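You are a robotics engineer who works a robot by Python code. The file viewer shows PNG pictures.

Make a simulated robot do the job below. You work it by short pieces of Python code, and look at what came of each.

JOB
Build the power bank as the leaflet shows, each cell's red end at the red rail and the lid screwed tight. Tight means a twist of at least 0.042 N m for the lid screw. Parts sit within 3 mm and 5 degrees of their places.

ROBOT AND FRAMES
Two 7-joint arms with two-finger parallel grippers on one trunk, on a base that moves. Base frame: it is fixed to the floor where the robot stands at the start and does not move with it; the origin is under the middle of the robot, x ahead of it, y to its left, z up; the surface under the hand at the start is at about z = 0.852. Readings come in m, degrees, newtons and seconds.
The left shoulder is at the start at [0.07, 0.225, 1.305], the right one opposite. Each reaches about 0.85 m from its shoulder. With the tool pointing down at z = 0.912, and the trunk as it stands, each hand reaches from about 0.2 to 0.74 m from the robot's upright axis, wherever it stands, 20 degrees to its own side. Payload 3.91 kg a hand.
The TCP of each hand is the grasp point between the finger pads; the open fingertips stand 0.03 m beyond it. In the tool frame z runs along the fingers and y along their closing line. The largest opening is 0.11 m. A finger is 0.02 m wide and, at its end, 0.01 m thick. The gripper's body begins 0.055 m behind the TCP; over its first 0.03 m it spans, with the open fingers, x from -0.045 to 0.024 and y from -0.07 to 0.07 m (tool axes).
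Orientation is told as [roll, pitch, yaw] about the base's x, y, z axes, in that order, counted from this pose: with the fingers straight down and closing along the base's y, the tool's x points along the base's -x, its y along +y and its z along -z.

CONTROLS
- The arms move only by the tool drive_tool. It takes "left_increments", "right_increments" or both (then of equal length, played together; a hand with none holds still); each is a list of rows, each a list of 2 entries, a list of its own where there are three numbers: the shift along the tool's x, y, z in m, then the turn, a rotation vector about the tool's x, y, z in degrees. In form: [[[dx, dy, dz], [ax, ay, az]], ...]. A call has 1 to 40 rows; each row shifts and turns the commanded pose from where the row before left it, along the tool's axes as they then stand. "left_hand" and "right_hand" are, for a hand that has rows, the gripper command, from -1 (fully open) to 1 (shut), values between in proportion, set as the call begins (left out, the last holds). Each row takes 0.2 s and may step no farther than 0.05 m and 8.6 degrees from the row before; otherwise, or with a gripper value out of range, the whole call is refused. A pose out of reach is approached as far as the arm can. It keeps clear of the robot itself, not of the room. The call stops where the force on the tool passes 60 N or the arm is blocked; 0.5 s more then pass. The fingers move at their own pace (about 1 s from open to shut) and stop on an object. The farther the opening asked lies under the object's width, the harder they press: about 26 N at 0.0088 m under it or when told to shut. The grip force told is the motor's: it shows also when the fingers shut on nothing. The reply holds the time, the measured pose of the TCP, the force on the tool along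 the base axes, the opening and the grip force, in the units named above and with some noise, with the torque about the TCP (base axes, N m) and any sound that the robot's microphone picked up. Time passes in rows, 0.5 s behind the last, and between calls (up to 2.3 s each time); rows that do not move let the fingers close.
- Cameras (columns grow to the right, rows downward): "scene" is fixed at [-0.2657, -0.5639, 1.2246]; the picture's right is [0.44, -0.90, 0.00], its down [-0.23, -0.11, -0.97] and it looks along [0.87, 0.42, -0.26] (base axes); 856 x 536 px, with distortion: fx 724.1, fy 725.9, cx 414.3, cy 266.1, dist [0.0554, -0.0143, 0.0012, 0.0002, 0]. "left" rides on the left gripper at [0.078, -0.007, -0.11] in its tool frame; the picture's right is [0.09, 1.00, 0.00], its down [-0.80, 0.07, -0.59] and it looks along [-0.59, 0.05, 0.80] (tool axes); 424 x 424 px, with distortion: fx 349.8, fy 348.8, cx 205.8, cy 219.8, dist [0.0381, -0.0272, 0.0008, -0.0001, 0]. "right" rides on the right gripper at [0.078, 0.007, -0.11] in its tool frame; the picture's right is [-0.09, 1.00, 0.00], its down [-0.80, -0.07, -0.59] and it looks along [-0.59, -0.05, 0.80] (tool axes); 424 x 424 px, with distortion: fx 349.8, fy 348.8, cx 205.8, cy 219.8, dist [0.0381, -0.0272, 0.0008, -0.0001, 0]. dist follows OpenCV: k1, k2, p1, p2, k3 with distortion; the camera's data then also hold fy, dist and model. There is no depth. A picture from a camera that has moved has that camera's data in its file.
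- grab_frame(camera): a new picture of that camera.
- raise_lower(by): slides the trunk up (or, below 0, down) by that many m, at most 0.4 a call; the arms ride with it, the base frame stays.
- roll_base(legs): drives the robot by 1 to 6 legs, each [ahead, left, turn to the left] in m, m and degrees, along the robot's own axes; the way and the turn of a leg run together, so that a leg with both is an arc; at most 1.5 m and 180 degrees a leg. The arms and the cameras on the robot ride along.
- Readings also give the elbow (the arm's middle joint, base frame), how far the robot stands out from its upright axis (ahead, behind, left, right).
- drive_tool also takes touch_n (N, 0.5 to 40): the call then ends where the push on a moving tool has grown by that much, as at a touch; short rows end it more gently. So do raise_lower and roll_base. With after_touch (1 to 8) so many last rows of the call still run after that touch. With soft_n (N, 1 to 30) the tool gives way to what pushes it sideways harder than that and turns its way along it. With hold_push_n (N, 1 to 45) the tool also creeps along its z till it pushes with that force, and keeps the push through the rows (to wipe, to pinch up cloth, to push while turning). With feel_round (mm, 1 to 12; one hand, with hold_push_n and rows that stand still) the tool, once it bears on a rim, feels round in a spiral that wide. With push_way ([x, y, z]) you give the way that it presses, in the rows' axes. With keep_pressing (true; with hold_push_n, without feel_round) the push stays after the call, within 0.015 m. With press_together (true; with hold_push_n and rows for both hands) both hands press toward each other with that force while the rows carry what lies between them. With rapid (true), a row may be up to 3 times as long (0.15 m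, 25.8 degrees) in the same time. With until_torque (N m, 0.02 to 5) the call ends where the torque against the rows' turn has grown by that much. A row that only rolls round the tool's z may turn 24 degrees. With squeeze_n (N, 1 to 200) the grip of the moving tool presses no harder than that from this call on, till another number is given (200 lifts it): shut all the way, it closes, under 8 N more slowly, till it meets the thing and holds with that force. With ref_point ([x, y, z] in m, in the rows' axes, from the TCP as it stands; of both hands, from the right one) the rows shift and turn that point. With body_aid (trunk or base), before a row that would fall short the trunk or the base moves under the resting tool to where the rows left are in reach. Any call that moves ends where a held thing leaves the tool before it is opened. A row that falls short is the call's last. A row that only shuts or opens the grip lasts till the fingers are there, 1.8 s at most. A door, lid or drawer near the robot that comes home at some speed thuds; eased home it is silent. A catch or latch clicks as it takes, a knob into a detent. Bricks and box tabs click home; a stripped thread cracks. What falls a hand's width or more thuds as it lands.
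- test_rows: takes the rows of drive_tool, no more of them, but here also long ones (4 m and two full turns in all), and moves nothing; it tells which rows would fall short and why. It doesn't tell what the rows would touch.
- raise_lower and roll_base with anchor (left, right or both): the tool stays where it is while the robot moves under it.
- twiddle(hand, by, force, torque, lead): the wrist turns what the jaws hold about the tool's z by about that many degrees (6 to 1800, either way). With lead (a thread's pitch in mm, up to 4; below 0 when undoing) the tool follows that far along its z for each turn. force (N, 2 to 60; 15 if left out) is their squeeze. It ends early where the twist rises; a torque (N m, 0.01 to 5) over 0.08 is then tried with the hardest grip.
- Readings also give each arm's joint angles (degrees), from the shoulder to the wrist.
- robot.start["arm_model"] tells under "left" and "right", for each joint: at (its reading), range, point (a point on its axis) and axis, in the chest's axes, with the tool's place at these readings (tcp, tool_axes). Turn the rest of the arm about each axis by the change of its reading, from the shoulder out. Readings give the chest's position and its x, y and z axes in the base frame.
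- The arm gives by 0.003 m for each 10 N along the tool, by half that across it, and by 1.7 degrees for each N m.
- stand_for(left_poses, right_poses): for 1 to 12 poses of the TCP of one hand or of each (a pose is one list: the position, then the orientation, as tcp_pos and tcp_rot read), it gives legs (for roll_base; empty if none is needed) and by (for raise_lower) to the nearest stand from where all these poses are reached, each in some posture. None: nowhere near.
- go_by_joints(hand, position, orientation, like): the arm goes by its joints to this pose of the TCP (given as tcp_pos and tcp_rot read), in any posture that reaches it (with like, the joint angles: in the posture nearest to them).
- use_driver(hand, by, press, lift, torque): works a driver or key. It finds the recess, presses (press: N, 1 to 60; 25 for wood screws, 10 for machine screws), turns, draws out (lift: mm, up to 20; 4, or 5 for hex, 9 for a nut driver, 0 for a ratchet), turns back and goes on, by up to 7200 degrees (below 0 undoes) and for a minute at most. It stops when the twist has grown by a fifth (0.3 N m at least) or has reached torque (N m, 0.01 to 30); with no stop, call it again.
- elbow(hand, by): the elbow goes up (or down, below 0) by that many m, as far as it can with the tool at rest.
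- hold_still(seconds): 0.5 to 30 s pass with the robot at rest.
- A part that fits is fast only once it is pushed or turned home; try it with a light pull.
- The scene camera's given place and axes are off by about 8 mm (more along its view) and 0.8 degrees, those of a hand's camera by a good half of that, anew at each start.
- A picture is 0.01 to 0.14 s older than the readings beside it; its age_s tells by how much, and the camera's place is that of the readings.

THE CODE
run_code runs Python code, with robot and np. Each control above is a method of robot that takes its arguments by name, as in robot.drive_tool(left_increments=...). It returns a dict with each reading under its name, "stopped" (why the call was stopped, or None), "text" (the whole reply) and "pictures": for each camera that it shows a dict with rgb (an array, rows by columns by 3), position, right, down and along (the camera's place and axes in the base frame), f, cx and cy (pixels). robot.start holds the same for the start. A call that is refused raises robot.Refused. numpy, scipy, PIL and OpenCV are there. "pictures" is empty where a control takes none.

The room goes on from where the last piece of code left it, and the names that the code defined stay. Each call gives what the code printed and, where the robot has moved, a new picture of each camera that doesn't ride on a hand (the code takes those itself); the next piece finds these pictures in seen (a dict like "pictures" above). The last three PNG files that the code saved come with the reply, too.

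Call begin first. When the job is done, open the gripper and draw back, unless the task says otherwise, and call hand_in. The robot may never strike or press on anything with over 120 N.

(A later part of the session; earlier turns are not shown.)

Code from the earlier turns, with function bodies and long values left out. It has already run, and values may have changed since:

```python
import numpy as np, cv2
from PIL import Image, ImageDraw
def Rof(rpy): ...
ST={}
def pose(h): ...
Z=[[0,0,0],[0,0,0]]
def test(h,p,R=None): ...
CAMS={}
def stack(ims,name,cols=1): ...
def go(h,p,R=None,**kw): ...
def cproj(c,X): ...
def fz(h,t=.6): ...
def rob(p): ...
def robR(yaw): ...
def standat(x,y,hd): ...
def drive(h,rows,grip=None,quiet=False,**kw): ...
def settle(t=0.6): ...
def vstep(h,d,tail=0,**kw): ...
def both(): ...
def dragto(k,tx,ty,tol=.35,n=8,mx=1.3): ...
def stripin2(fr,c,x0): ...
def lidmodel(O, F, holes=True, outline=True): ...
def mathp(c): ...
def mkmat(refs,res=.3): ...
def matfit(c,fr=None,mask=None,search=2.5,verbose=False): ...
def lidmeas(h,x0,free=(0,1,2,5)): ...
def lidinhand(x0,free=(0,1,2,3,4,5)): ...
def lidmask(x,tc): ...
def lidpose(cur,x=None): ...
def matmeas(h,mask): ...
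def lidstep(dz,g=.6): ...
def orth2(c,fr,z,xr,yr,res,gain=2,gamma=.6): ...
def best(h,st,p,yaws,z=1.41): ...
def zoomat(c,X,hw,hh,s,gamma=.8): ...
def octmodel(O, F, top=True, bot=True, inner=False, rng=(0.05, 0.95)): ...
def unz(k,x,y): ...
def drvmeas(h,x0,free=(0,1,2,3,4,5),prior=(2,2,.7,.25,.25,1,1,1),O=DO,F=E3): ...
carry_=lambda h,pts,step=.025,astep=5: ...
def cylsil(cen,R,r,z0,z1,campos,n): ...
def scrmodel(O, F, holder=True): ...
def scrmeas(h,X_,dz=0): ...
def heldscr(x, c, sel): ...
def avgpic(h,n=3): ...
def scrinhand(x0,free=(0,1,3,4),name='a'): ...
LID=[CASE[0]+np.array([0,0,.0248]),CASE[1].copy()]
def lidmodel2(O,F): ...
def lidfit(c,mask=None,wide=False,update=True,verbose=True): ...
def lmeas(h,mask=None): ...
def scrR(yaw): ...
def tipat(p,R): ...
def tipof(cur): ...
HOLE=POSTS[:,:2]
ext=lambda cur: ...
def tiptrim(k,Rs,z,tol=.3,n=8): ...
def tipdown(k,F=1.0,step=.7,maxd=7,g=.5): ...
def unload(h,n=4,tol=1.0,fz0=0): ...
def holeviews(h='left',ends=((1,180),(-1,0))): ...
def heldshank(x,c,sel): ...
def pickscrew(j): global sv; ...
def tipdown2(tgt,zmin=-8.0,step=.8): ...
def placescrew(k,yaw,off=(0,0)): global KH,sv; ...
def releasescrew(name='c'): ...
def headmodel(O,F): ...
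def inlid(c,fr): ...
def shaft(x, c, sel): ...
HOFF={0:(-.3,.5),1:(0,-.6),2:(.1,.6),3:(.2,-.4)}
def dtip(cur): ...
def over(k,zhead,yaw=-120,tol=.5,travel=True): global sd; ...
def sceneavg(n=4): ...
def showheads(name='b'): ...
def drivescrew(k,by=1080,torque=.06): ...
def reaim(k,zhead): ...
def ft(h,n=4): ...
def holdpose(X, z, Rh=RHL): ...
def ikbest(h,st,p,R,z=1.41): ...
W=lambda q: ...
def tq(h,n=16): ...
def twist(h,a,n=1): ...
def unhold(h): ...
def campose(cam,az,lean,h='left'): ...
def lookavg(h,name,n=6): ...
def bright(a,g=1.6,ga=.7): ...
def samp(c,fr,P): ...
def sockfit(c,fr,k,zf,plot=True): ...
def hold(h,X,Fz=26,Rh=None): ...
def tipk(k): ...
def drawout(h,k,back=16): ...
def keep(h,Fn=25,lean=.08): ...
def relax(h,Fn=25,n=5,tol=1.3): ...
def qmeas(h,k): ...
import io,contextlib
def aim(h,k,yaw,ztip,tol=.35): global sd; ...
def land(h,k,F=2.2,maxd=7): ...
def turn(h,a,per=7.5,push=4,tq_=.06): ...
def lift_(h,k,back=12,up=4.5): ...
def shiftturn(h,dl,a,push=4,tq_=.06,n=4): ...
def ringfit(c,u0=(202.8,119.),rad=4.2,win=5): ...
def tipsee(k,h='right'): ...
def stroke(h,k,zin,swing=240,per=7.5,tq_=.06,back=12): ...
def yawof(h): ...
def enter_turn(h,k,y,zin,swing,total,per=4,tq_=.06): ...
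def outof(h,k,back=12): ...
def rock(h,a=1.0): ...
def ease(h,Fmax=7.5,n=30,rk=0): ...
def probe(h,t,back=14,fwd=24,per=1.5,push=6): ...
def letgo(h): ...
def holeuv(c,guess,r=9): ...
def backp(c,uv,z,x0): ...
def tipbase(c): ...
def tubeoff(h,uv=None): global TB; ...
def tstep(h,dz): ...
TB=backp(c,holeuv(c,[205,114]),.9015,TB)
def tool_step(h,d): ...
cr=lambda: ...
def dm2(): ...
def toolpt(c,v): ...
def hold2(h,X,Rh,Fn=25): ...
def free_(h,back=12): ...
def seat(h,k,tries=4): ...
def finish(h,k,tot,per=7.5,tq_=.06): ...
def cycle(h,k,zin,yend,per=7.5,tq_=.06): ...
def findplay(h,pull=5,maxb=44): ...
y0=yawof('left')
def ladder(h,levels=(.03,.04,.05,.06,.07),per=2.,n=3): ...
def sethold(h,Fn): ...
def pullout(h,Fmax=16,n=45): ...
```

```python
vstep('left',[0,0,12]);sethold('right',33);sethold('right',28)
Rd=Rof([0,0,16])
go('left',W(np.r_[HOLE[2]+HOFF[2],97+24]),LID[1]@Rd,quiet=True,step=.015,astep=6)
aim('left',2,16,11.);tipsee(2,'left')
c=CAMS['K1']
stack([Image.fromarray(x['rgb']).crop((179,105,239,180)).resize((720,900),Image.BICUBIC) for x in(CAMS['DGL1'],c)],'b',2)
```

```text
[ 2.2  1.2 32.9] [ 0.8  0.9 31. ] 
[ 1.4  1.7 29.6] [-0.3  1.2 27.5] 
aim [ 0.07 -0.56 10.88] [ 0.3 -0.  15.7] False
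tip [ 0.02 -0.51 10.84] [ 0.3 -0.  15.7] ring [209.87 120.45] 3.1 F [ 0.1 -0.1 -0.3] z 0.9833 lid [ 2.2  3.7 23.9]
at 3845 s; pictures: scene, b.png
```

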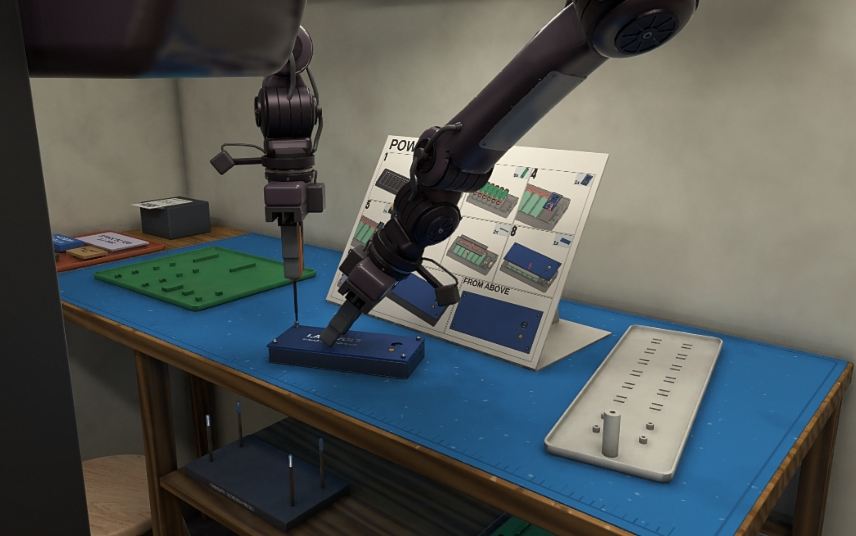

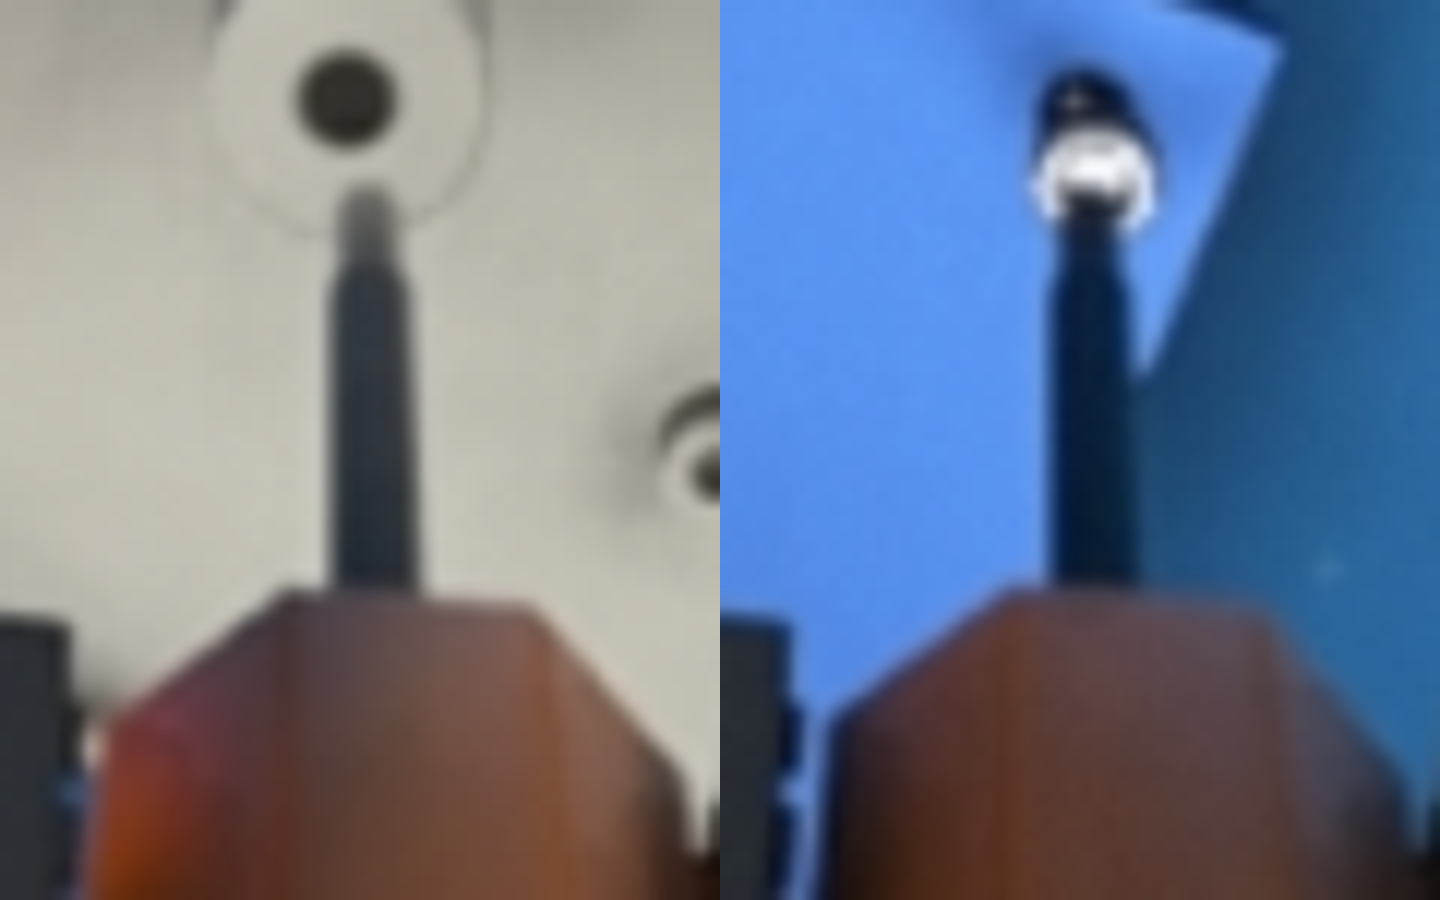

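```python
tool_step('left',[0,.35,1]);land('left',2)
if seat('left',2):
    s=turn('left',60,7.5);tipsee(2,'left')
    ladder('left',(.02,.03),per=3,n=6)
    s=finish('left',2,(yawof('left')+176)%360)
    zin=5.8
    for i in range(3):
        if s: break
        s=cycle('left',2,zin,-176);print('==',i,s,fz('right').round(1),ST['left_joint angles']);zin-=.4
```

```text
tip [-0.52  0.47  8.45] [ 0.2 -0.1 15.7] ring [208.07 121.98] 4.0 F [-0.6 -0.2  2.4] z 0.9824 lid [ 3.9  3.6 25.3]
  fix [ 0.08 -0.59]
tip [-0.39  0.02  7.79] [ 0.2 -0.1 15.7] ring [208.88 122.45] 5.0 F [-0.9 -0.1  2.3] z 0.9805 lid [ 3.5  4.  24.7]
tip [-0.09  0.4   6.31] [ -0.2  -0.2 -44.5] ring [208.98 123.04] 4.7 F [-0.9  0.   3. ] z 0.9797 lid [ 4.   3.4 24.3]
0.02 no trip 17.6 | yaw -62.1
tip [ 0.08 -0.04  5.92] [   0.1   -0.4 -176.4] ring [209.2  122.85] 4.1 F [-0.6 -0.3  3.3] z 0.9795 lid [ 3.3  3.6 25. ]
out True 3.6 3.8 0.8 -2.5 -0.4 -0.3 -0.4 -0.4 -0.6 |
aim [-0.52  0.99  9.51] [ 0.2 -0.3 76. ] True
tip [-0.48  1.4   8.66] [ 0.1 -0.4 76. ] ring [207.86 118.89] 2.3 F [ 0.2 -0.3  2.8] z 0.9826 lid [ 3.1  4.  24.9]
  fix [ 1.5  -0.72]
tip [-0.12 -0.5   6.42] [ 0.  -0.6 76.1] ring [209.09 123.05] 4.6 F [ 0.9 -1.2  2.2] z 0.9797 lid [ 2.6  3.7 24.4]
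tip [0.16 0.17 5.71] [  -0.1   -0.  -176.2] ring [209.52 122.89] 4.2 F [-0.5 -1.2  2.8] z 0.9792 lid [ 2.7  3.7 24.8]
== 0 None [ 0.4  0.7 28.3] [99.4, 8.2, -138.8, 80.7, -43.9, 15.9, -101.2]
out True 5.6 3.7 0.8 -1.4 -2.3 -0.3 -0.3 -0.5 -0.6 -0.4 |
aim [-0.12 -0.18  9.74] [-0.   0.2 76.4] True
tip [0.59 0.22 7.56] [ 0.1  0.3 76.4] ring [210.05 121.04] 4.4 F [-0.2  0.3  2.4] z 0.9819 lid [ 3.3  3.2 25. ]
  fix [0.67 0.66]
tip [-0.04 -0.29  5.81] [-0.   0.3 76.4] ring [209.09 122.99] 4.7 F [-0.7  0.4  2. ] z 0.9797 lid [ 3.1  4.1 25. ]
tip [0.13 0.17 5.22] [   0.3   -0.1 -176. ] ring [209.35 122.86] 4.0 F [-0.3  1.   2.8] z 0.9788 lid [ 3.3  3.1 25.1]
== 1 None [ 0.7  0.1 27.9] [99.7, 8.0, -138.8, 80.5, -44.2, 16.7, -101.1]
out True 3.5 3.0 0.2 -0.1 -1.8 -0.2 -0.4 -0.3 -0.7 -0.4 |
aim [ 0.13 -0.07  8.8 ] [ 0.  -0.1 76.3] True
tip [-0.03  0.5   6.93] [ 0.  -0.  76.3] ring [208.91 120.85] 4.4 F [-0.8  0.2  2.5] z 0.9792 lid [ 3.6  2.6 23.9]
  fix [ 0.79 -0.06]
tip [ 0.2  -0.09  6.63] [ 0.   0.  76.3] ring [209.2  121.89] 4.5 F [-0.3  0.4  2.9] z 0.979 lid [ 3.3  3.7 23.8]
tip [0.25 0.19 4.83] [   0.3   -0.2 -175.8] ring [209.37 122.9 ] 4.1 F [-1.2  0.7  3.1] z 0.978 lid [ 2.9  3.1 24.9]
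== 2 None [ 1.   0.1 28.2] [101.4, 6.9, -140.9, 81.4, -42.2, 17.9, -99.0]
at 3979 s; pictures: scene
```

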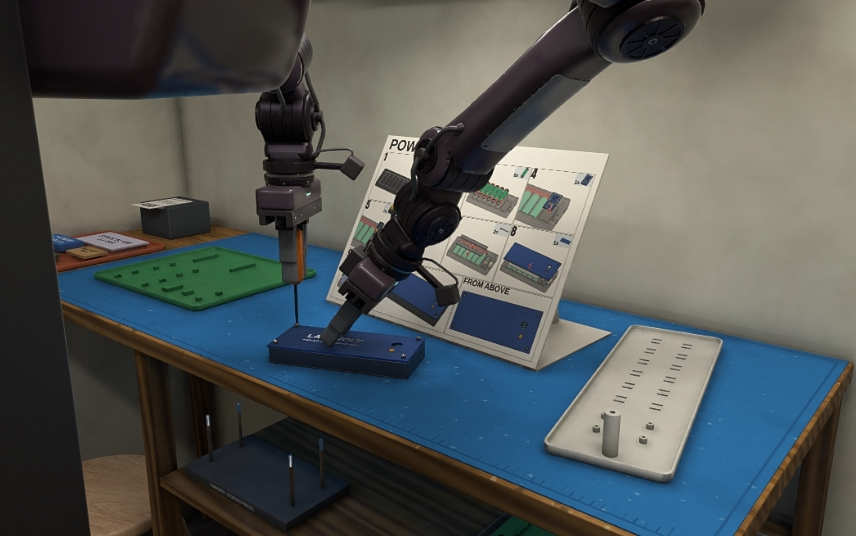

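```python
print(ST['chest position'],ST['trunk travel left (down, up)'])
HOFF[2]=(.75,.6);zin=4.6
for i in range(5):
    s=cycle('left',2,zin,-176,per=6.5,tq_=.025);print('==',i,s,fz('right').round(1),ST['left_joint angles']);zin=max(3.,zin-.4)
    if s: break
print(ST['chest position'])
```

```text
[0.0208, -0.1711, 1.3921] [-0.884, 0.056]
out True 3.5 2.8 0.4 0.2 0.3 0.2 -0.5 |
aim [-0.39 -0.07  9.21] [-0.   0.1 76.5] True
tip [-0.02 -0.17  4.99] [ 0.   0.2 76.6] ring [209.19 123.06] 4.7 F [-0.5  0.6  2.7] z 0.9793 lid [ 3.2  2.7 25.3]
tip [0.25 0.57 4.55] [  -0.    -0.2 -176.2] ring [209.77 122.96] 4.3 F [-1.1  0.3  3.2] z 0.9775 lid [ 3.5  3.1 24.3]
== 0 None [ 0.4  0.2 27.9] [101.7, 7.0, -140.9, 81.8, -42.1, 17.7, -99.2]
out True 3.5 3.4 0.1 -0.4 -0.5 -0.3 -0.2 |
aim [0.34 0.07 8.43] [-0. -0. 76.] True
tip [ 0.19 -0.17  5.69] [ 0.1  0.  76. ] ring [209.56 122.28] 4.5 F [-0.1  1.   2.5] z 0.9791 lid [ 3.6  3.5 24.2]
tip [0.12 0.36 3.77] [  -0.1   -0.1 -176.4] ring [209.34 122.88] 4.1 F [-0.7  1.5  3.2] z 0.977 lid [ 4.   2.5 24.5]
== 1 None [-0.5 -0.9 28. ] [103.7, 6.2, -142.7, 83.1, -40.0, 18.7, -97.6]
out True 3.4 3.7 0.2 -2.5 -1.9 -1.7 -0.5 -0.3 -0.6 -0.9 -0.5 |
aim [ 0.18 -0.2   7.43] [-0.  -0.1 76.5] True
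tip [-0.03 -0.19  4.13] [ 0.2 -0.1 76.5] ring [209.16 123.06] 4.7 F [0.4 1.5 5.3] z 0.9777 lid [ 4.   3.3 24.7]
tip [0.15 0.38 3.34] [  -0.1   -0.2 -175.9] ring [209.2  122.89] 4.2 F [1.5 0.6 3.5] z 0.9769 lid [ 2.9  2.4 25.1]
== 2 None [-0.1 -0.8 28.6] [102.2, 6.9, -141.4, 82.4, -41.4, 17.6, -98.3]
out True 3.4 3.7 0.8 -2.7 -2.3 -0.8 -0.8 -0.6 -0.7 -0.2 |
aim [0.32 0.18 7.79] [-0.1  0.1 76.3] True
tip [0.02 0.1  4.98] [-0.1  0.2 76.4] ring [209.14 121.92] 4.7 F [-0.5  0.   2.5] z 0.9792 lid [ 3.5  3.3 25. ]
tip [0.28 0.39 3.11] [   0.3   -0.2 -175.9] ring [209.15 122.98] 4.3 F [-1.2  0.6  2.8] z 0.9782 lid [ 3.3  3.2 25.6]
== 3 None [ 0.  -0.8 27.7] [101.4, 6.8, -141.1, 81.4, -41.9, 17.9, -99.1]
out True 3.8 3.0 0.2 -0.8 -0.5 -0.6 -0.3 |
aim [-0.08  0.57  6.95] [ 0.1 -0.4 76.2] True
tip [ 0.41 -0.16  4.84] [ 0.3 -0.2 76.2] ring [210.   122.04] 4.6 F [-0.4  1.3  2.6] z 0.9788 lid [ 3.1  2.7 24.9]
  fix [0.04 0.63]
tip [-0.08 -0.12  3.4 ] [ 0.2 -0.3 76.2] ring [209.12 122.98] 4.8 F [-0.6  0.5  2.8] z 0.978 lid [ 3.1  3.1 25.2]
left p=[ 0.5116 -0.001   0.9781] rot=[0.0, 0.1, -65.2] F=[-0.4, 0.4, 0.8] T=[0.07, 0.04, -0.02] open=0.0231 gf=24.8 j=[80.7, 19.0, -104.7, 74.6, -70.8, -4.0, 71.5] STOP:stopped in row 11 (left hand): the torque grew by the amount asked; the commanded pose is now the measured one
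tip [-0.44  0.17  3.25] [ 0.1  0.1 15.9] ring [209.09 123.02] 5.0 F [-0.5  0.5  0.4] z 0.9781 lid [ 3.4  4.  25.9]
== 4 stopped in row 11 (left hand): the torque grew by the amount asked; the commanded pose is now the measured one [ 0.3 -0.4 28.3] [80.7, 19.0, -104.7, 74.7, -70.7, -4.0, 71.5]
[0.0216, -0.1711, 1.389]
at 4139 s; pictures: scene
```

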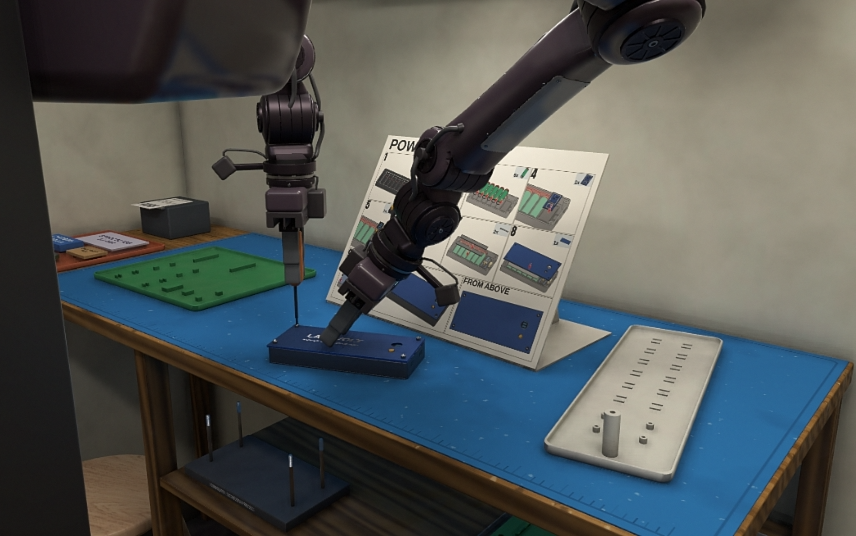

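```python
ladder('left',(.03,.04,.05,.06),per=2,n=15);print(tq('left',8))
```

```text
0.03 trip 6.1 | 0.04 no trip 29.9 | yaw -20.2
(array([-0.82,  0.  , -2.75]), array([-0.005,  0.031,  0.015]), np.float64(0.004))
at 4154 s; pictures: scene
```

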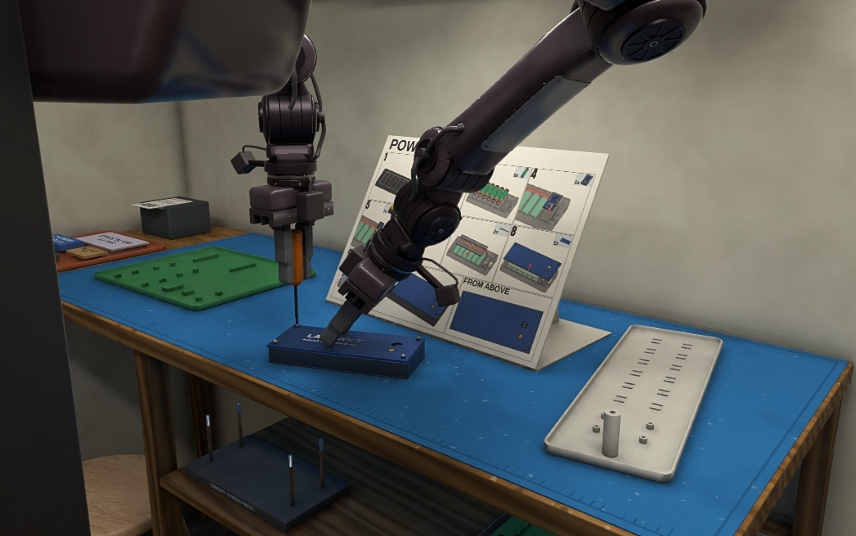

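```python
def stage(h,t,per=2.,n=15,push=4):
    settle(1.5);y0=yawof(h)
    with contextlib.redirect_stdout(io.StringIO()) as o:
        r=drive(h,[[[0,0,0],[0,0,per]]]*n,until_torque=t,hold_push_n=push,quiet=True)
    if '>>' in o.getvalue(): print(o.getvalue())
    print(t,'trip' if r['stopped'] else 'no trip',round((y0-yawof(h)+180)%360-180,1),'yaw',round(yawof(h),1),'static',tq(h,8)[1][2]);return bool(r['stopped'])
vstep('left',[0,0,-1.5])
for t in(.03,.04,.05):
    if not stage('left',t): break
tipsee(2,'left')
```

```text
0.03 trip 1.5 yaw -21.7 static 0.031
0.04 trip 21.6 yaw -43.3 static 0.025
0.05 trip 24.5 yaw -67.7 static 0.035
tip [-0.02  0.51  2.26] [ -1.   -0.4 -67.6] ring [209.1  123.07] 4.9 F [-0.3  0.6  0.6] z 0.9768 lid [ 3.6  3.1 25.7]
at 4182 s; pictures: scene
```

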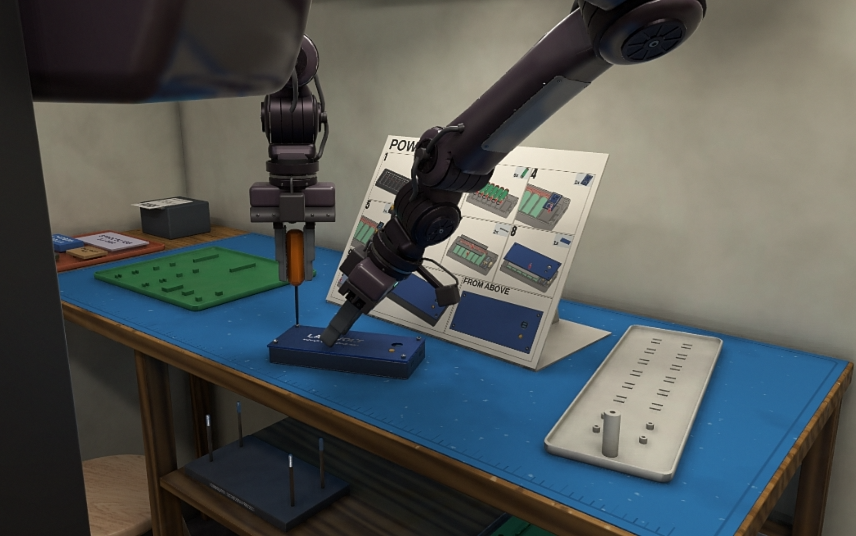

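```python
stage('left',.06,n=16)
ladder('left',(.05,),per=2,n=3);tipsee(2,'left')
```

```text
0.06 no trip 31.8 yaw -99.5 static 0.001
0.05 trip 1.1 | yaw -100.8
tip [0.04 0.71 2.71] [  -0.7   -0.8 -100.7] ring [209.13 123.05] 4.4 F [ 0.   0.5 -0. ] z 0.9755 lid [ 4.   2.9 24.5]
at 4196 s; pictures: scene
```

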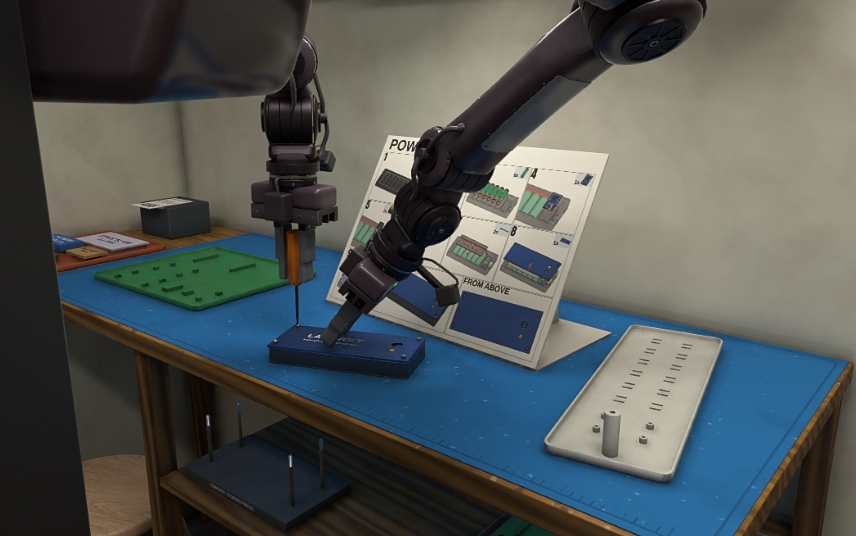

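```python
print(tq('left',10))
ladder('left',(.06,.07,.08),per=2,n=2);print(tq('left',10))
```

```text
(array([-0.56,  0.89,  0.18]), array([ 0.002,  0.038, -0.016]), np.float64(0.005))
0.06 trip 1.2 | 0.07 trip 1.8 | 0.08 no trip 3.8 | yaw -107.6
(array([ 0.01, -0.92,  0.07]), array([-0.104, -0.029, -0.002]), np.float64(0.006))
at 4213 s; pictures: scene
```

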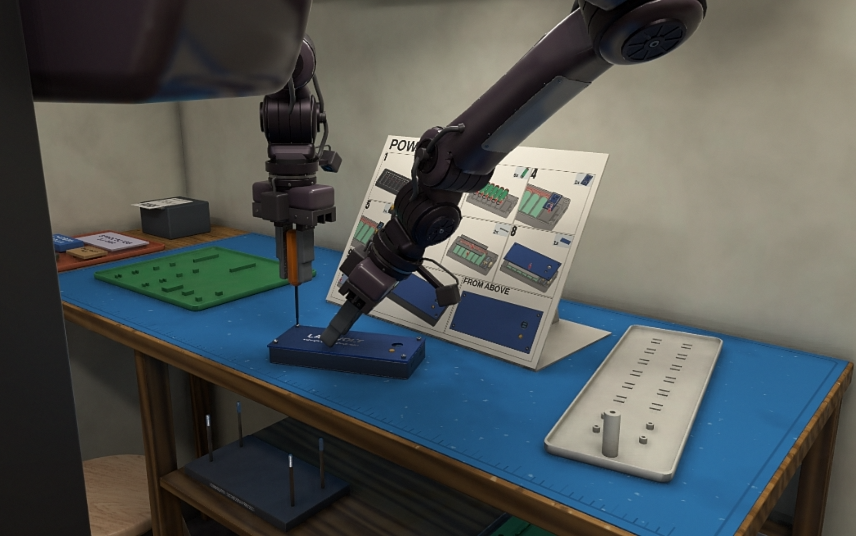

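```python
for i in range(5):
    f=fz('left',.5)
    if f[2]<-4: break
    vstep('left',[0,0,.7])
print(f)
for i in range(6):
    twist('left',3,2);F,T,e=tq('left',4);print(round(yawof('left'),1),F,T)
    if F[2]>-1.3: break
tipsee(2,'left')
```

```text
[-0.1  -0.63 -5.58]
-110.4 [-0.02 -1.06 -5.26] [-0.108 -0.01   0.008]
-113.4 [ 0.26 -0.68 -2.47] [-0.065 -0.005 -0.01 ]
-116.6 [ 0.1  -0.15 -0.71] [0.015 0.01  0.015]
tip [-0.6   0.85  4.97] [  -0.4   -1.2 -116.7] ring [210.22 121.48] 3.4 F [ 0.1 -0.1 -0.4] z 0.9782 lid [ 4.1  2.4 25. ]
at 4224 s; pictures: scene
```

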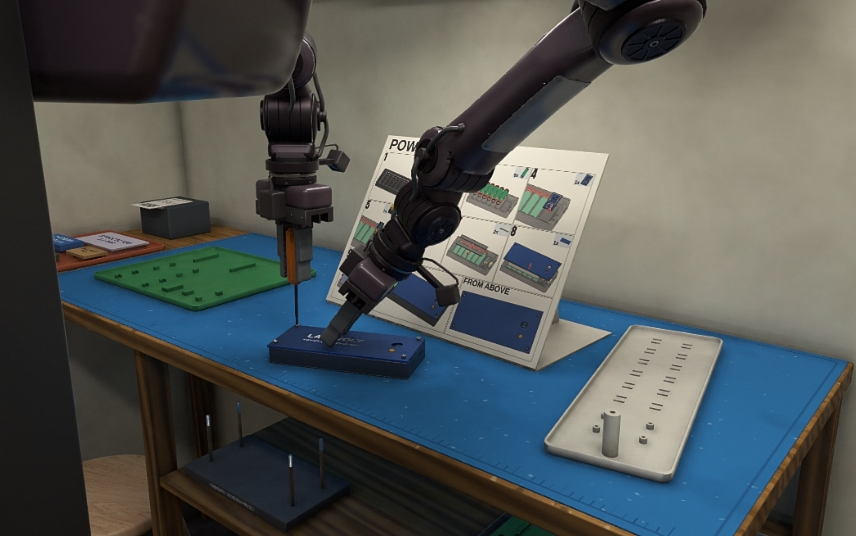

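```python
def check(h,k,yaw,t=.06,span=60):
    aim(h,k,yaw,7.2,tol=.4);land(h,k)
    if not seat(h,k): print('no seat');return None
    y0=yawof(h);settle(1.)
    with contextlib.redirect_stdout(io.StringIO()) as o:
        r=drive(h,[[[0,0,0],[0,0,1.5]]]*int(span/1.5),hold_push_n=5,until_torque=t,quiet=True)
    if '>>' in o.getvalue(): print(o.getvalue())
    print('CHECK',k,t,'trip' if r['stopped'] else 'NO TRIP','after',round((y0-yawof(h)+180)%360-180,1),'yaw',round(yawof(h),1));tipsee(k,h)
    return bool(r['stopped'])
vstep('left',[0,0,4])
ok=check('left',2,-125,span=36)
if ok:
    twist('left',-15,2);print(ease('left',6,10));tipsee(2,'left')
```

```text
aim [-0.12  0.46  7.68] [   0.     0.1 -124.8] False
tip [0.01 0.88 3.23] [  -0.1    0.3 -124.8] ring [209.47 122.99] 4.2 F [ 1.1 -0.   2.5] z 0.9759 lid [ 3.8  2.5 23.2]
CHECK 2 0.06 trip after 30.6 yaw -155.4
tip [0.44 0.83 3.55] [  -0.3   -0.2 -155.4] ring [209.2  122.97] 4.1 F [0.3 0.9 0.7] z 0.9764 lid [ 3.8  2.2 24.2]
0.2 -2.8 -5.9 -6.3 -6.0 -6.0 -5.8 -6.2 -6.4 -6.1 
False
tip [0.16 0.88 3.77] [  -0.4    0.  -140.6] ring [209.19 122.97] 4.0 F [ 0.4  0.7 -5.6] z 0.9765 lid [ 4.   2.7 24.1]
at 4258 s; pictures: scene
```

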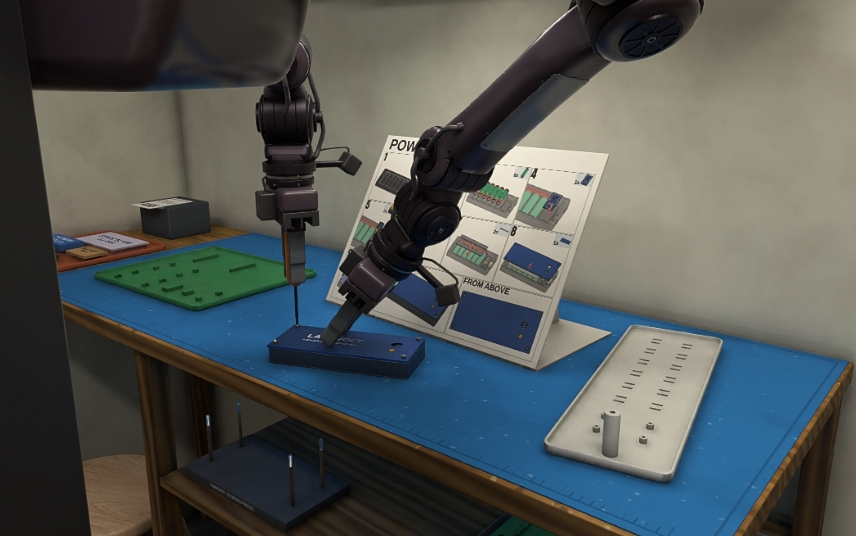

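```python
def camout(h,k,maxa=75):
    # forward with light push until the bit passes the corner; test for freedom by a light pull
    a=0
    while a<maxa:
        with contextlib.redirect_stdout(io.StringIO()) as o:
            r=drive(h,[[[0,0,0],[0,0,2]]]*3,quiet=True,until_torque=.12)
        if '>>' in o.getvalue() or r['stopped']: print(o.getvalue());return False
        a+=6;F,T,e=tq(h,5);print(round(yawof(h),1),F,T[2])
        if F[2]>-1.0 and a>6:
            vstep(h,[0,0,.7]);f=fz(h,.6)
            if f[2]>-1.3:
                vstep(h,[0,0,.7]);f=fz(h,.6)
                if f[2]>-1.3: return True
    return False
vstep('left',[0,0,-1.0]);print(fz('left'))
print(camout('left',2),ST['left_joint angles']);tipsee(2,'left')
```

```text
[-0.11  1.17 -3.42]
-146.3 [-0.51  0.32 -3.02] 0.024
-152.4 [-0.53  0.67 -3.07] 0.02
-158.4 [-0.26  0.44 -3.07] 0.022
-164.6 [-0.25  0.67 -0.12] 0.002
-170.7 [ 0.26 -0.74 -3.21] -0.014
-176.2 [ 0.57 -0.6  -3.35] 0.002
177.5 [ 0.84  0.27 -2.73] -0.008
171.4 [ 0.93  1.54 -3.31] -0.014
165.8 [ 1.    1.4  -2.22] -0.012
159.8 [-0.85  1.43 -0.01] -0.006
153.5 [ 0.    0.1  -0.55] 0.018
True [96.3, 12.1, -130.6, 80.4, -52.0, 11.7, -136.7]
tip [0.56 0.43 6.12] [ -0.2  -0.3 153.2] ring [209.81 121.47] 4.1 F [ 0.1  0.1 -0.8] z 0.979 lid [ 3.5  3.6 24.3]
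at 4303 s; pictures: scene
```

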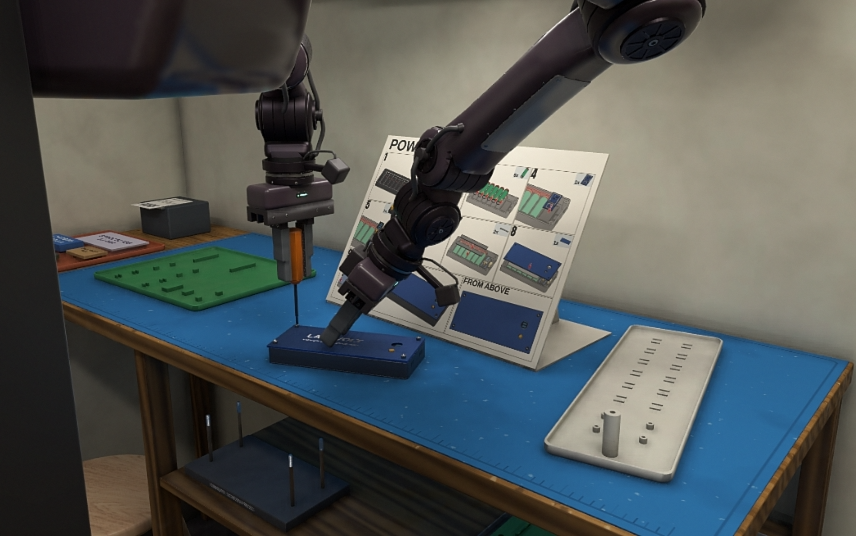

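```python
vstep('left',[0,0,15]);vstep('left',[0,0,30])
twist('left',-150,13)
go('left',W([-150,-20,230]),LID[1]@Rof([0,0,-10]),quiet=True,step=.02,astep=7)
def letgo(h):
    for Fn in(20,13,7,3):
        f=fz(h,.5);Rt=pose(h)[1];d=np.r_[np.clip(f[:2]*.25,-1,1),0]/1000
        drive(h,[[(Rt.T@d).tolist(),[0,0,0]]]+[Z]*5,hold_push_n=Fn,push_way=(Rt.T@np.array([0,0,-1.])).tolist(),keep_pressing=True,quiet=True)
        print(fz(h,.5).round(1),end=' ')
    vstep(h,[0,0,2]);vstep(h,[0,0,3]);print(fz(h,.5).round(1))
    drive(h,[[(pose(h)[1].T@np.array([0,0,.015])).tolist(),[0,0,0]]]*4,quiet=True)
letgo('right')
go('left',rob([.42,.42,1.12]),robR(-90),quiet=True,step=.025)
p,R,pts=campose([-18,-72,15],180-28,61,'right');print(pts,test('right',p+[0,0,.07],R),ikbest('right',ST['robot x, y, heading'],p,R,z=ST['chest position'][2]))
```

```text
[ 2.6  1.5 19.8] [ 2.6  1.9 13.7] [1.7 2.4 6.2] [0.8 1.1 2.8] [ 0.4 -0.   0.3]
{'cam': array([-18., -72.,  15.]), 'tipL': array([-139.,   32.,    7.]), 'tipR': array([-165.,  -18.,    7.]), 'bodyL': array([-47.,  31.,  36.]), 'bodyR': array([-113.,  -93.,   36.])} every row is in reach ([25, 13, -68, 68, -11, -3, 27], [0.0, 36.4398])
at 4326 s; pictures: scene
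```

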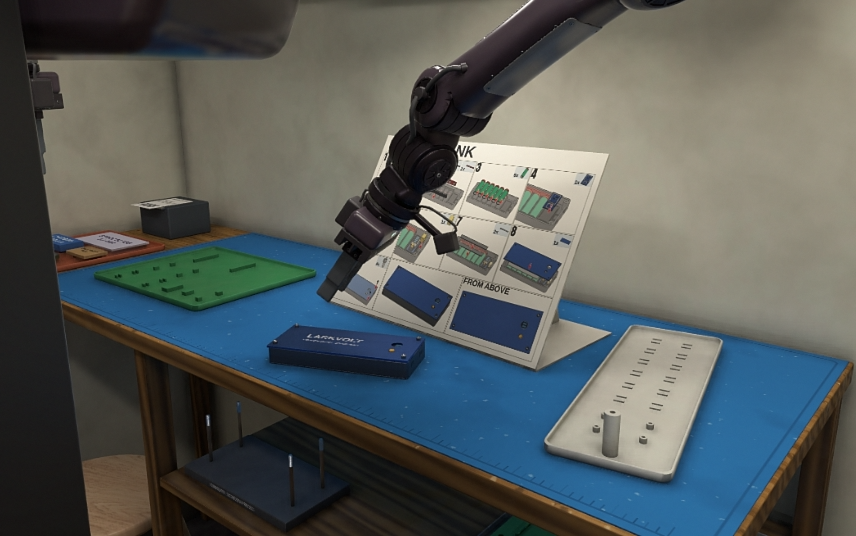

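```python
p0,R0_=pose('right');go('right',p0+[0,0,.03],R0_,quiet=True,step=.02)
go('right',p+[0,0,.07],R,quiet=True,step=.02,astep=4)
go('right',p+[0,0,.025],R,quiet=True,step=.015)
go('right',p+[0,0,.002],R,quiet=True,step=.008)
c=lookavg('right','V4');print(ST['right_mean force'])
im=Image.fromarray(bright(c['rgb'],1.3,.75)).rotate(180)
im.resize((1272,1272),Image.LANCZOS).crop((0,500,1272,1272)).save('l0.png')
go('right',p+[0,0,.08],R,quiet=True,step=.015)
```

```text
[0.33, 0.23, -0.24]
at 4334 s; pictures: scene, l0.png
```

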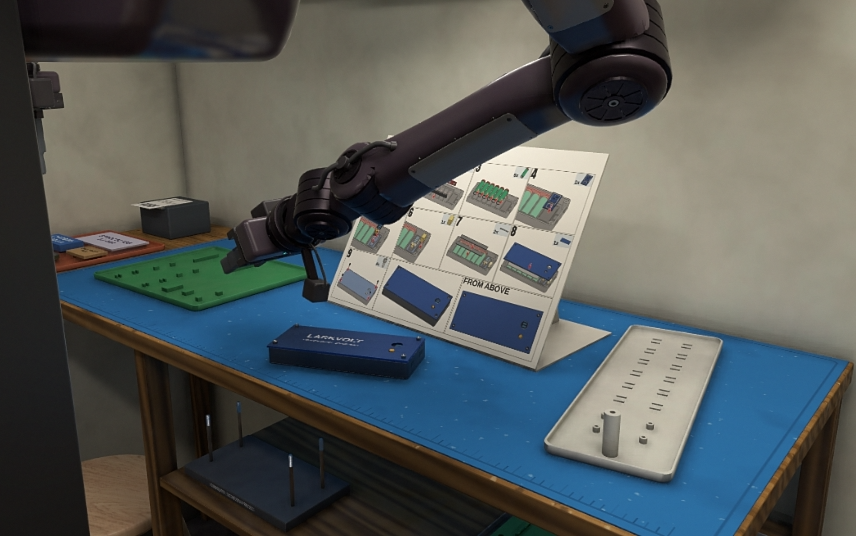

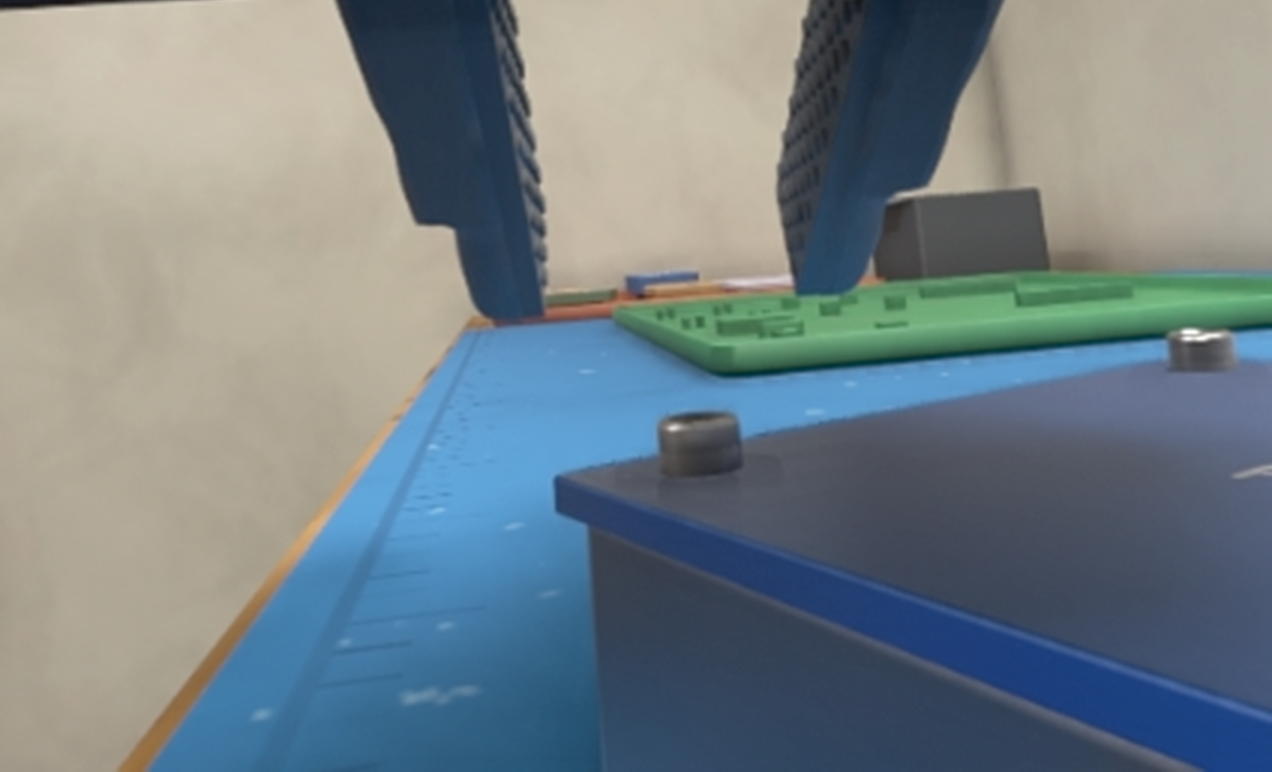

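```python
p0,R0_=pose('right');go('right',p0+[0,-.03,.07],R0_,quiet=True,step=.02)
go('right',rob([.38,-.2,1.14]),robR(90),quiet=True,step=.025,astep=5)
go('right',rob([.34,-.27,1.14]),robR(90),quiet=True,step=.025,astep=5)
go('left',rob([.42,.15,1.15]),robR(-90),quiet=True,step=.025,astep=5)
print(ST['left_joint angles'],ST['right_joint angles'])
standat(.02,-.22,-30)
Rg=Rof([0,0,-72.4])
go('left',np.array([.3905,-.460,1.08]),Rg,quiet=True,step=.02,astep=5)
go('left',np.array([.3905,-.460,1.022]),Rg,quiet=True,step=.012)
c=lookavg('left','T2');d=CAMS['DGL1']
print(ST['left_joint angles'],cproj(c,TB))
stack([Image.fromarray(x['rgb']).crop((159,60,259,160)).resize((800,800),Image.BICUBIC) for x in(d,c)],'b',2)
```

```text
[112.5, 39.3, -116.0, 117.2, -72.2, 10.1, 75.6] [116.2, 71.0, -120.7, 133.4, -80.1, 2.1, 60.4]
[0.0175, -0.2199, -30.1] None [0.4563, -0.2987, 1.1511] [0.1803, -0.6255, 1.1399]
[88.5, 5.3, -112.7, 85.0, -67.1, 0.0, 127.8] [[207.1063 107.0498]]
at 4352 s; pictures: scene, b.png
```

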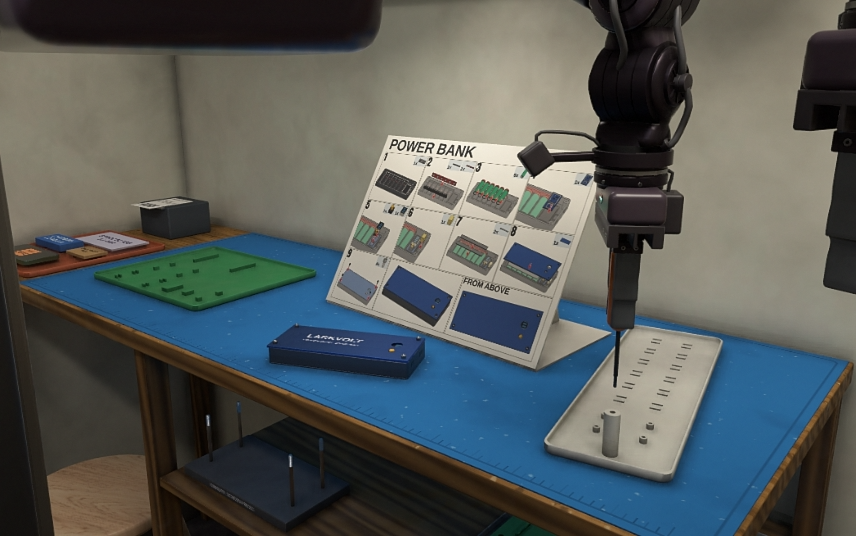

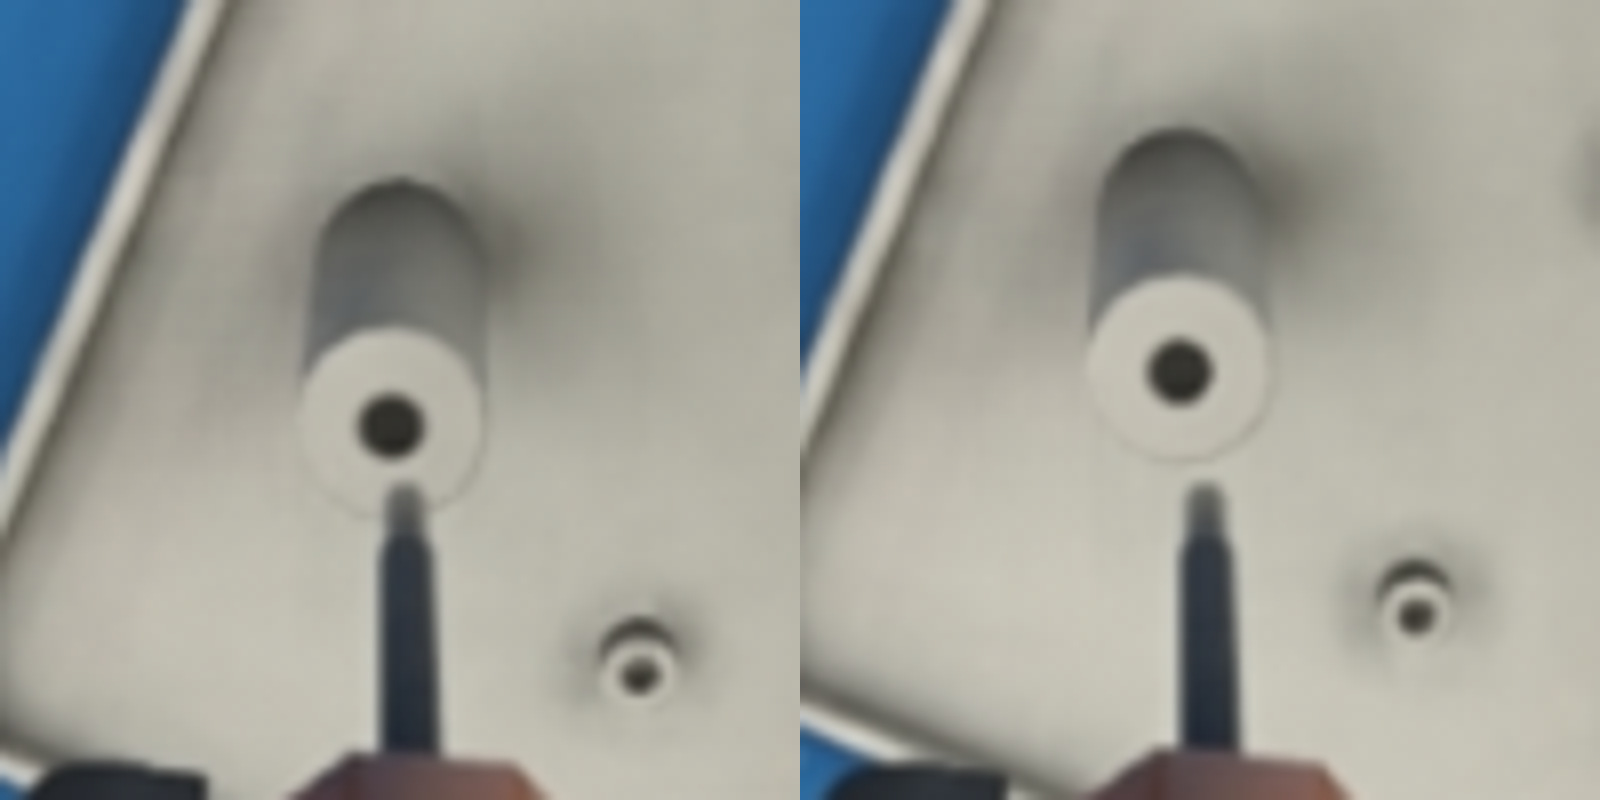

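```python
TB=backp(c,holeuv(c,[206.5,106.5]),.9015,TB)
for zt in(16,9,6):
    o=tubeoff('left');vstep('left',[-o[0],-o[1],zt-o[2]])
for i in range(5):
    o=tubeoff('left')
    if np.hypot(*o[:2])<.4: break
    vstep('left',[-o[0],-o[1],6-o[2]])
cr=lambda:Image.fromarray(CAMS['K1']['rgb']).crop((179,100,239,160)).resize((600,600),Image.BICUBIC)
ims=[cr()]
for i in range(7):
    tp,f=tstep('left',2.2)
    if i==3: ims.append(cr())
    if f[2]>1.2 or np.hypot(*f[:2])>1.2: break
ims.append(cr());stack(ims,'b',3)
```

```text
hole [206. 106.] [ 0.3892 -0.4596  0.9015] tip-hole [ 2.06  0.05 26.55] [ 0.1 -0.2 -0.6]
hole [209.1 113. ] [ 0.3893 -0.4592  0.9015] tip-hole [-0.12  0.04 15.72] [ 0.1  0.  -0.7]
hole [209.6 117. ] [ 0.3886 -0.4591  0.9015] tip-hole [-0.38  0.06  8.99] [ 0.1 -0.5 -0.8]
hole [209.3 118.5] [ 0.3897 -0.4594  0.9015] tip-hole [-0.16  0.06  6.14] [ 0.4 -0.2 -0.8]
[-0.9  0.8  4.3] [-0.4 -0.1 -0.4]
[-1.   0.4  1.3] [ 0.1  0.  -0.5]
[ 0.9 -0.3 -0.1] [ 0.1 -0.1 -0.5]
[-0.9  0.6 -2.8] [-0.   0.4 -0.5]
[-0.5 -0.1 -3.9] [-0.   0.3 -0.5]
[-1.5  0.8 -7.3] [ 0.   0.  -0.6]
[-0.9  1.1 -8.9] [ 0.6 -0.1  0.2]
at 4365 s; pictures: scene, b.png
```

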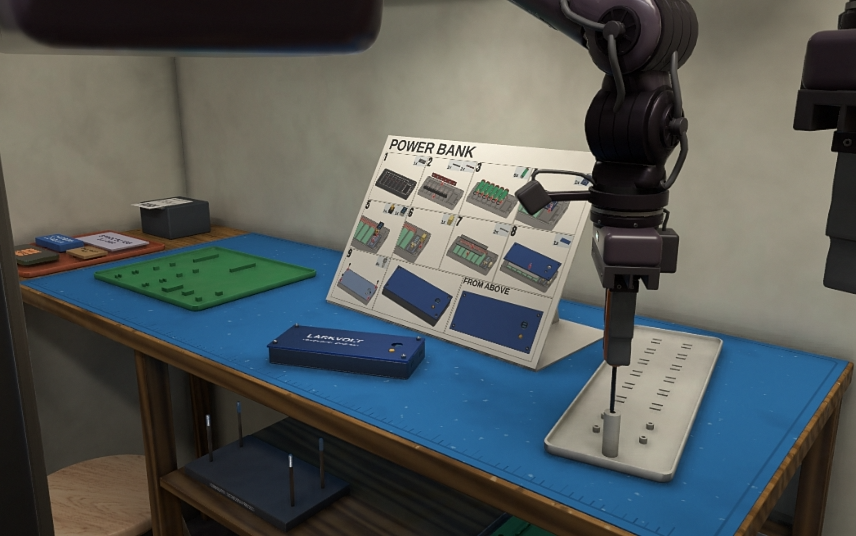

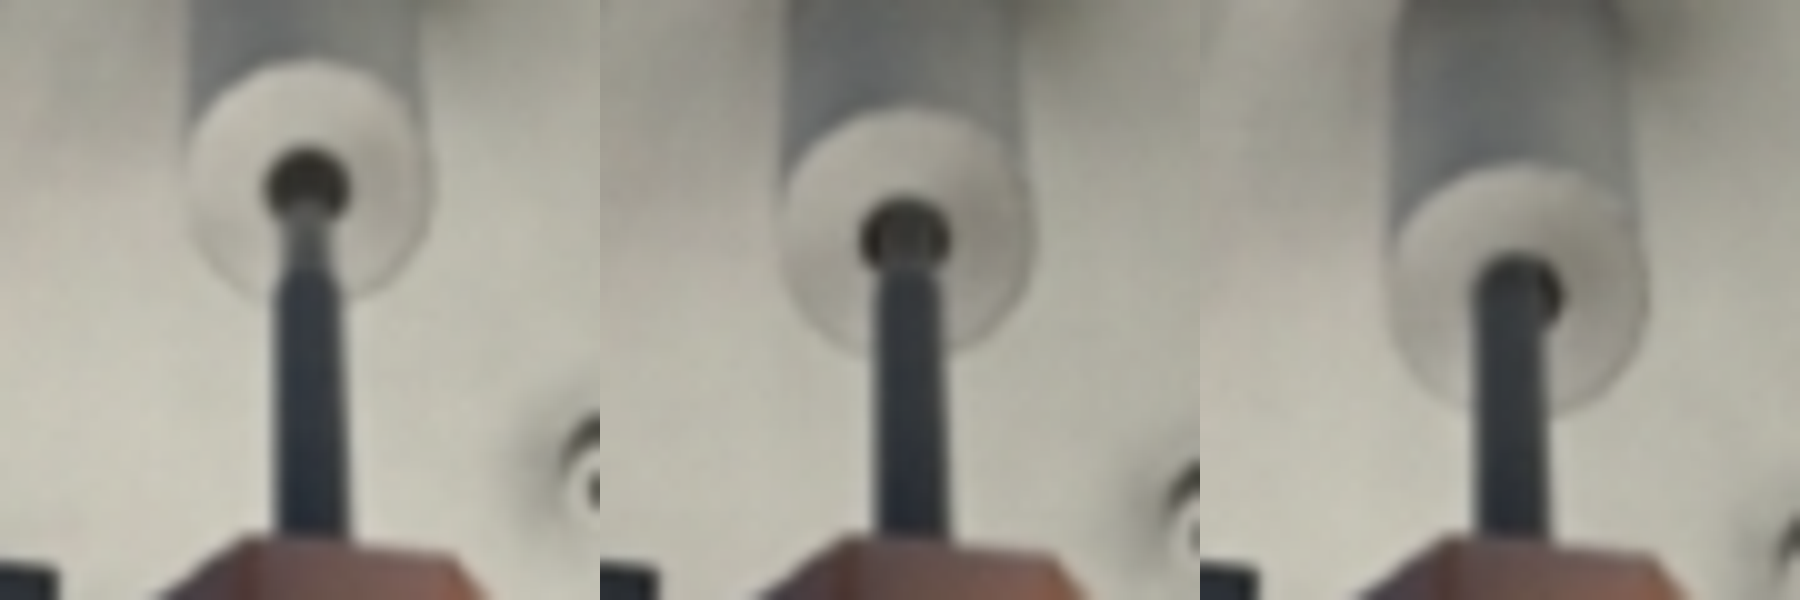

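```python
tool_step('left',[-.2,.6,-.5])
for i in range(3):
    tp,f=tstep('left',2.)
    if f[2]>1.5: break
ok=f[2]<1.5
im=cr()
if ok:
    for i in range(18):
        z=ST['left_tcp_pos'][2]
        tp,f=tstep('left',4 if z>.9605 else 1.1)
        if f[2]>1.0: break
        if np.hypot(*f[:2])>.7: vstep('left',np.r_[np.clip(f[:2]*.3,-.4,.4),0])
print(ST['left_tcp_pos'],ST['left_tcp_rot'])
stack([im,Image.fromarray(CAMS['K1']['rgb']).resize((600,600),Image.BICUBIC)],'b',2)
```

```text
[ -0.7   1.1 -10.9] [-0.5  0.4 -0.8]
[ -0.8   0.9 -11.4] [0.5 0.9 3. ]
[0.3885, -0.4595, 0.9871] [0.2, 0.1, -72.4]
at 4367 s; pictures: scene, b.png
```

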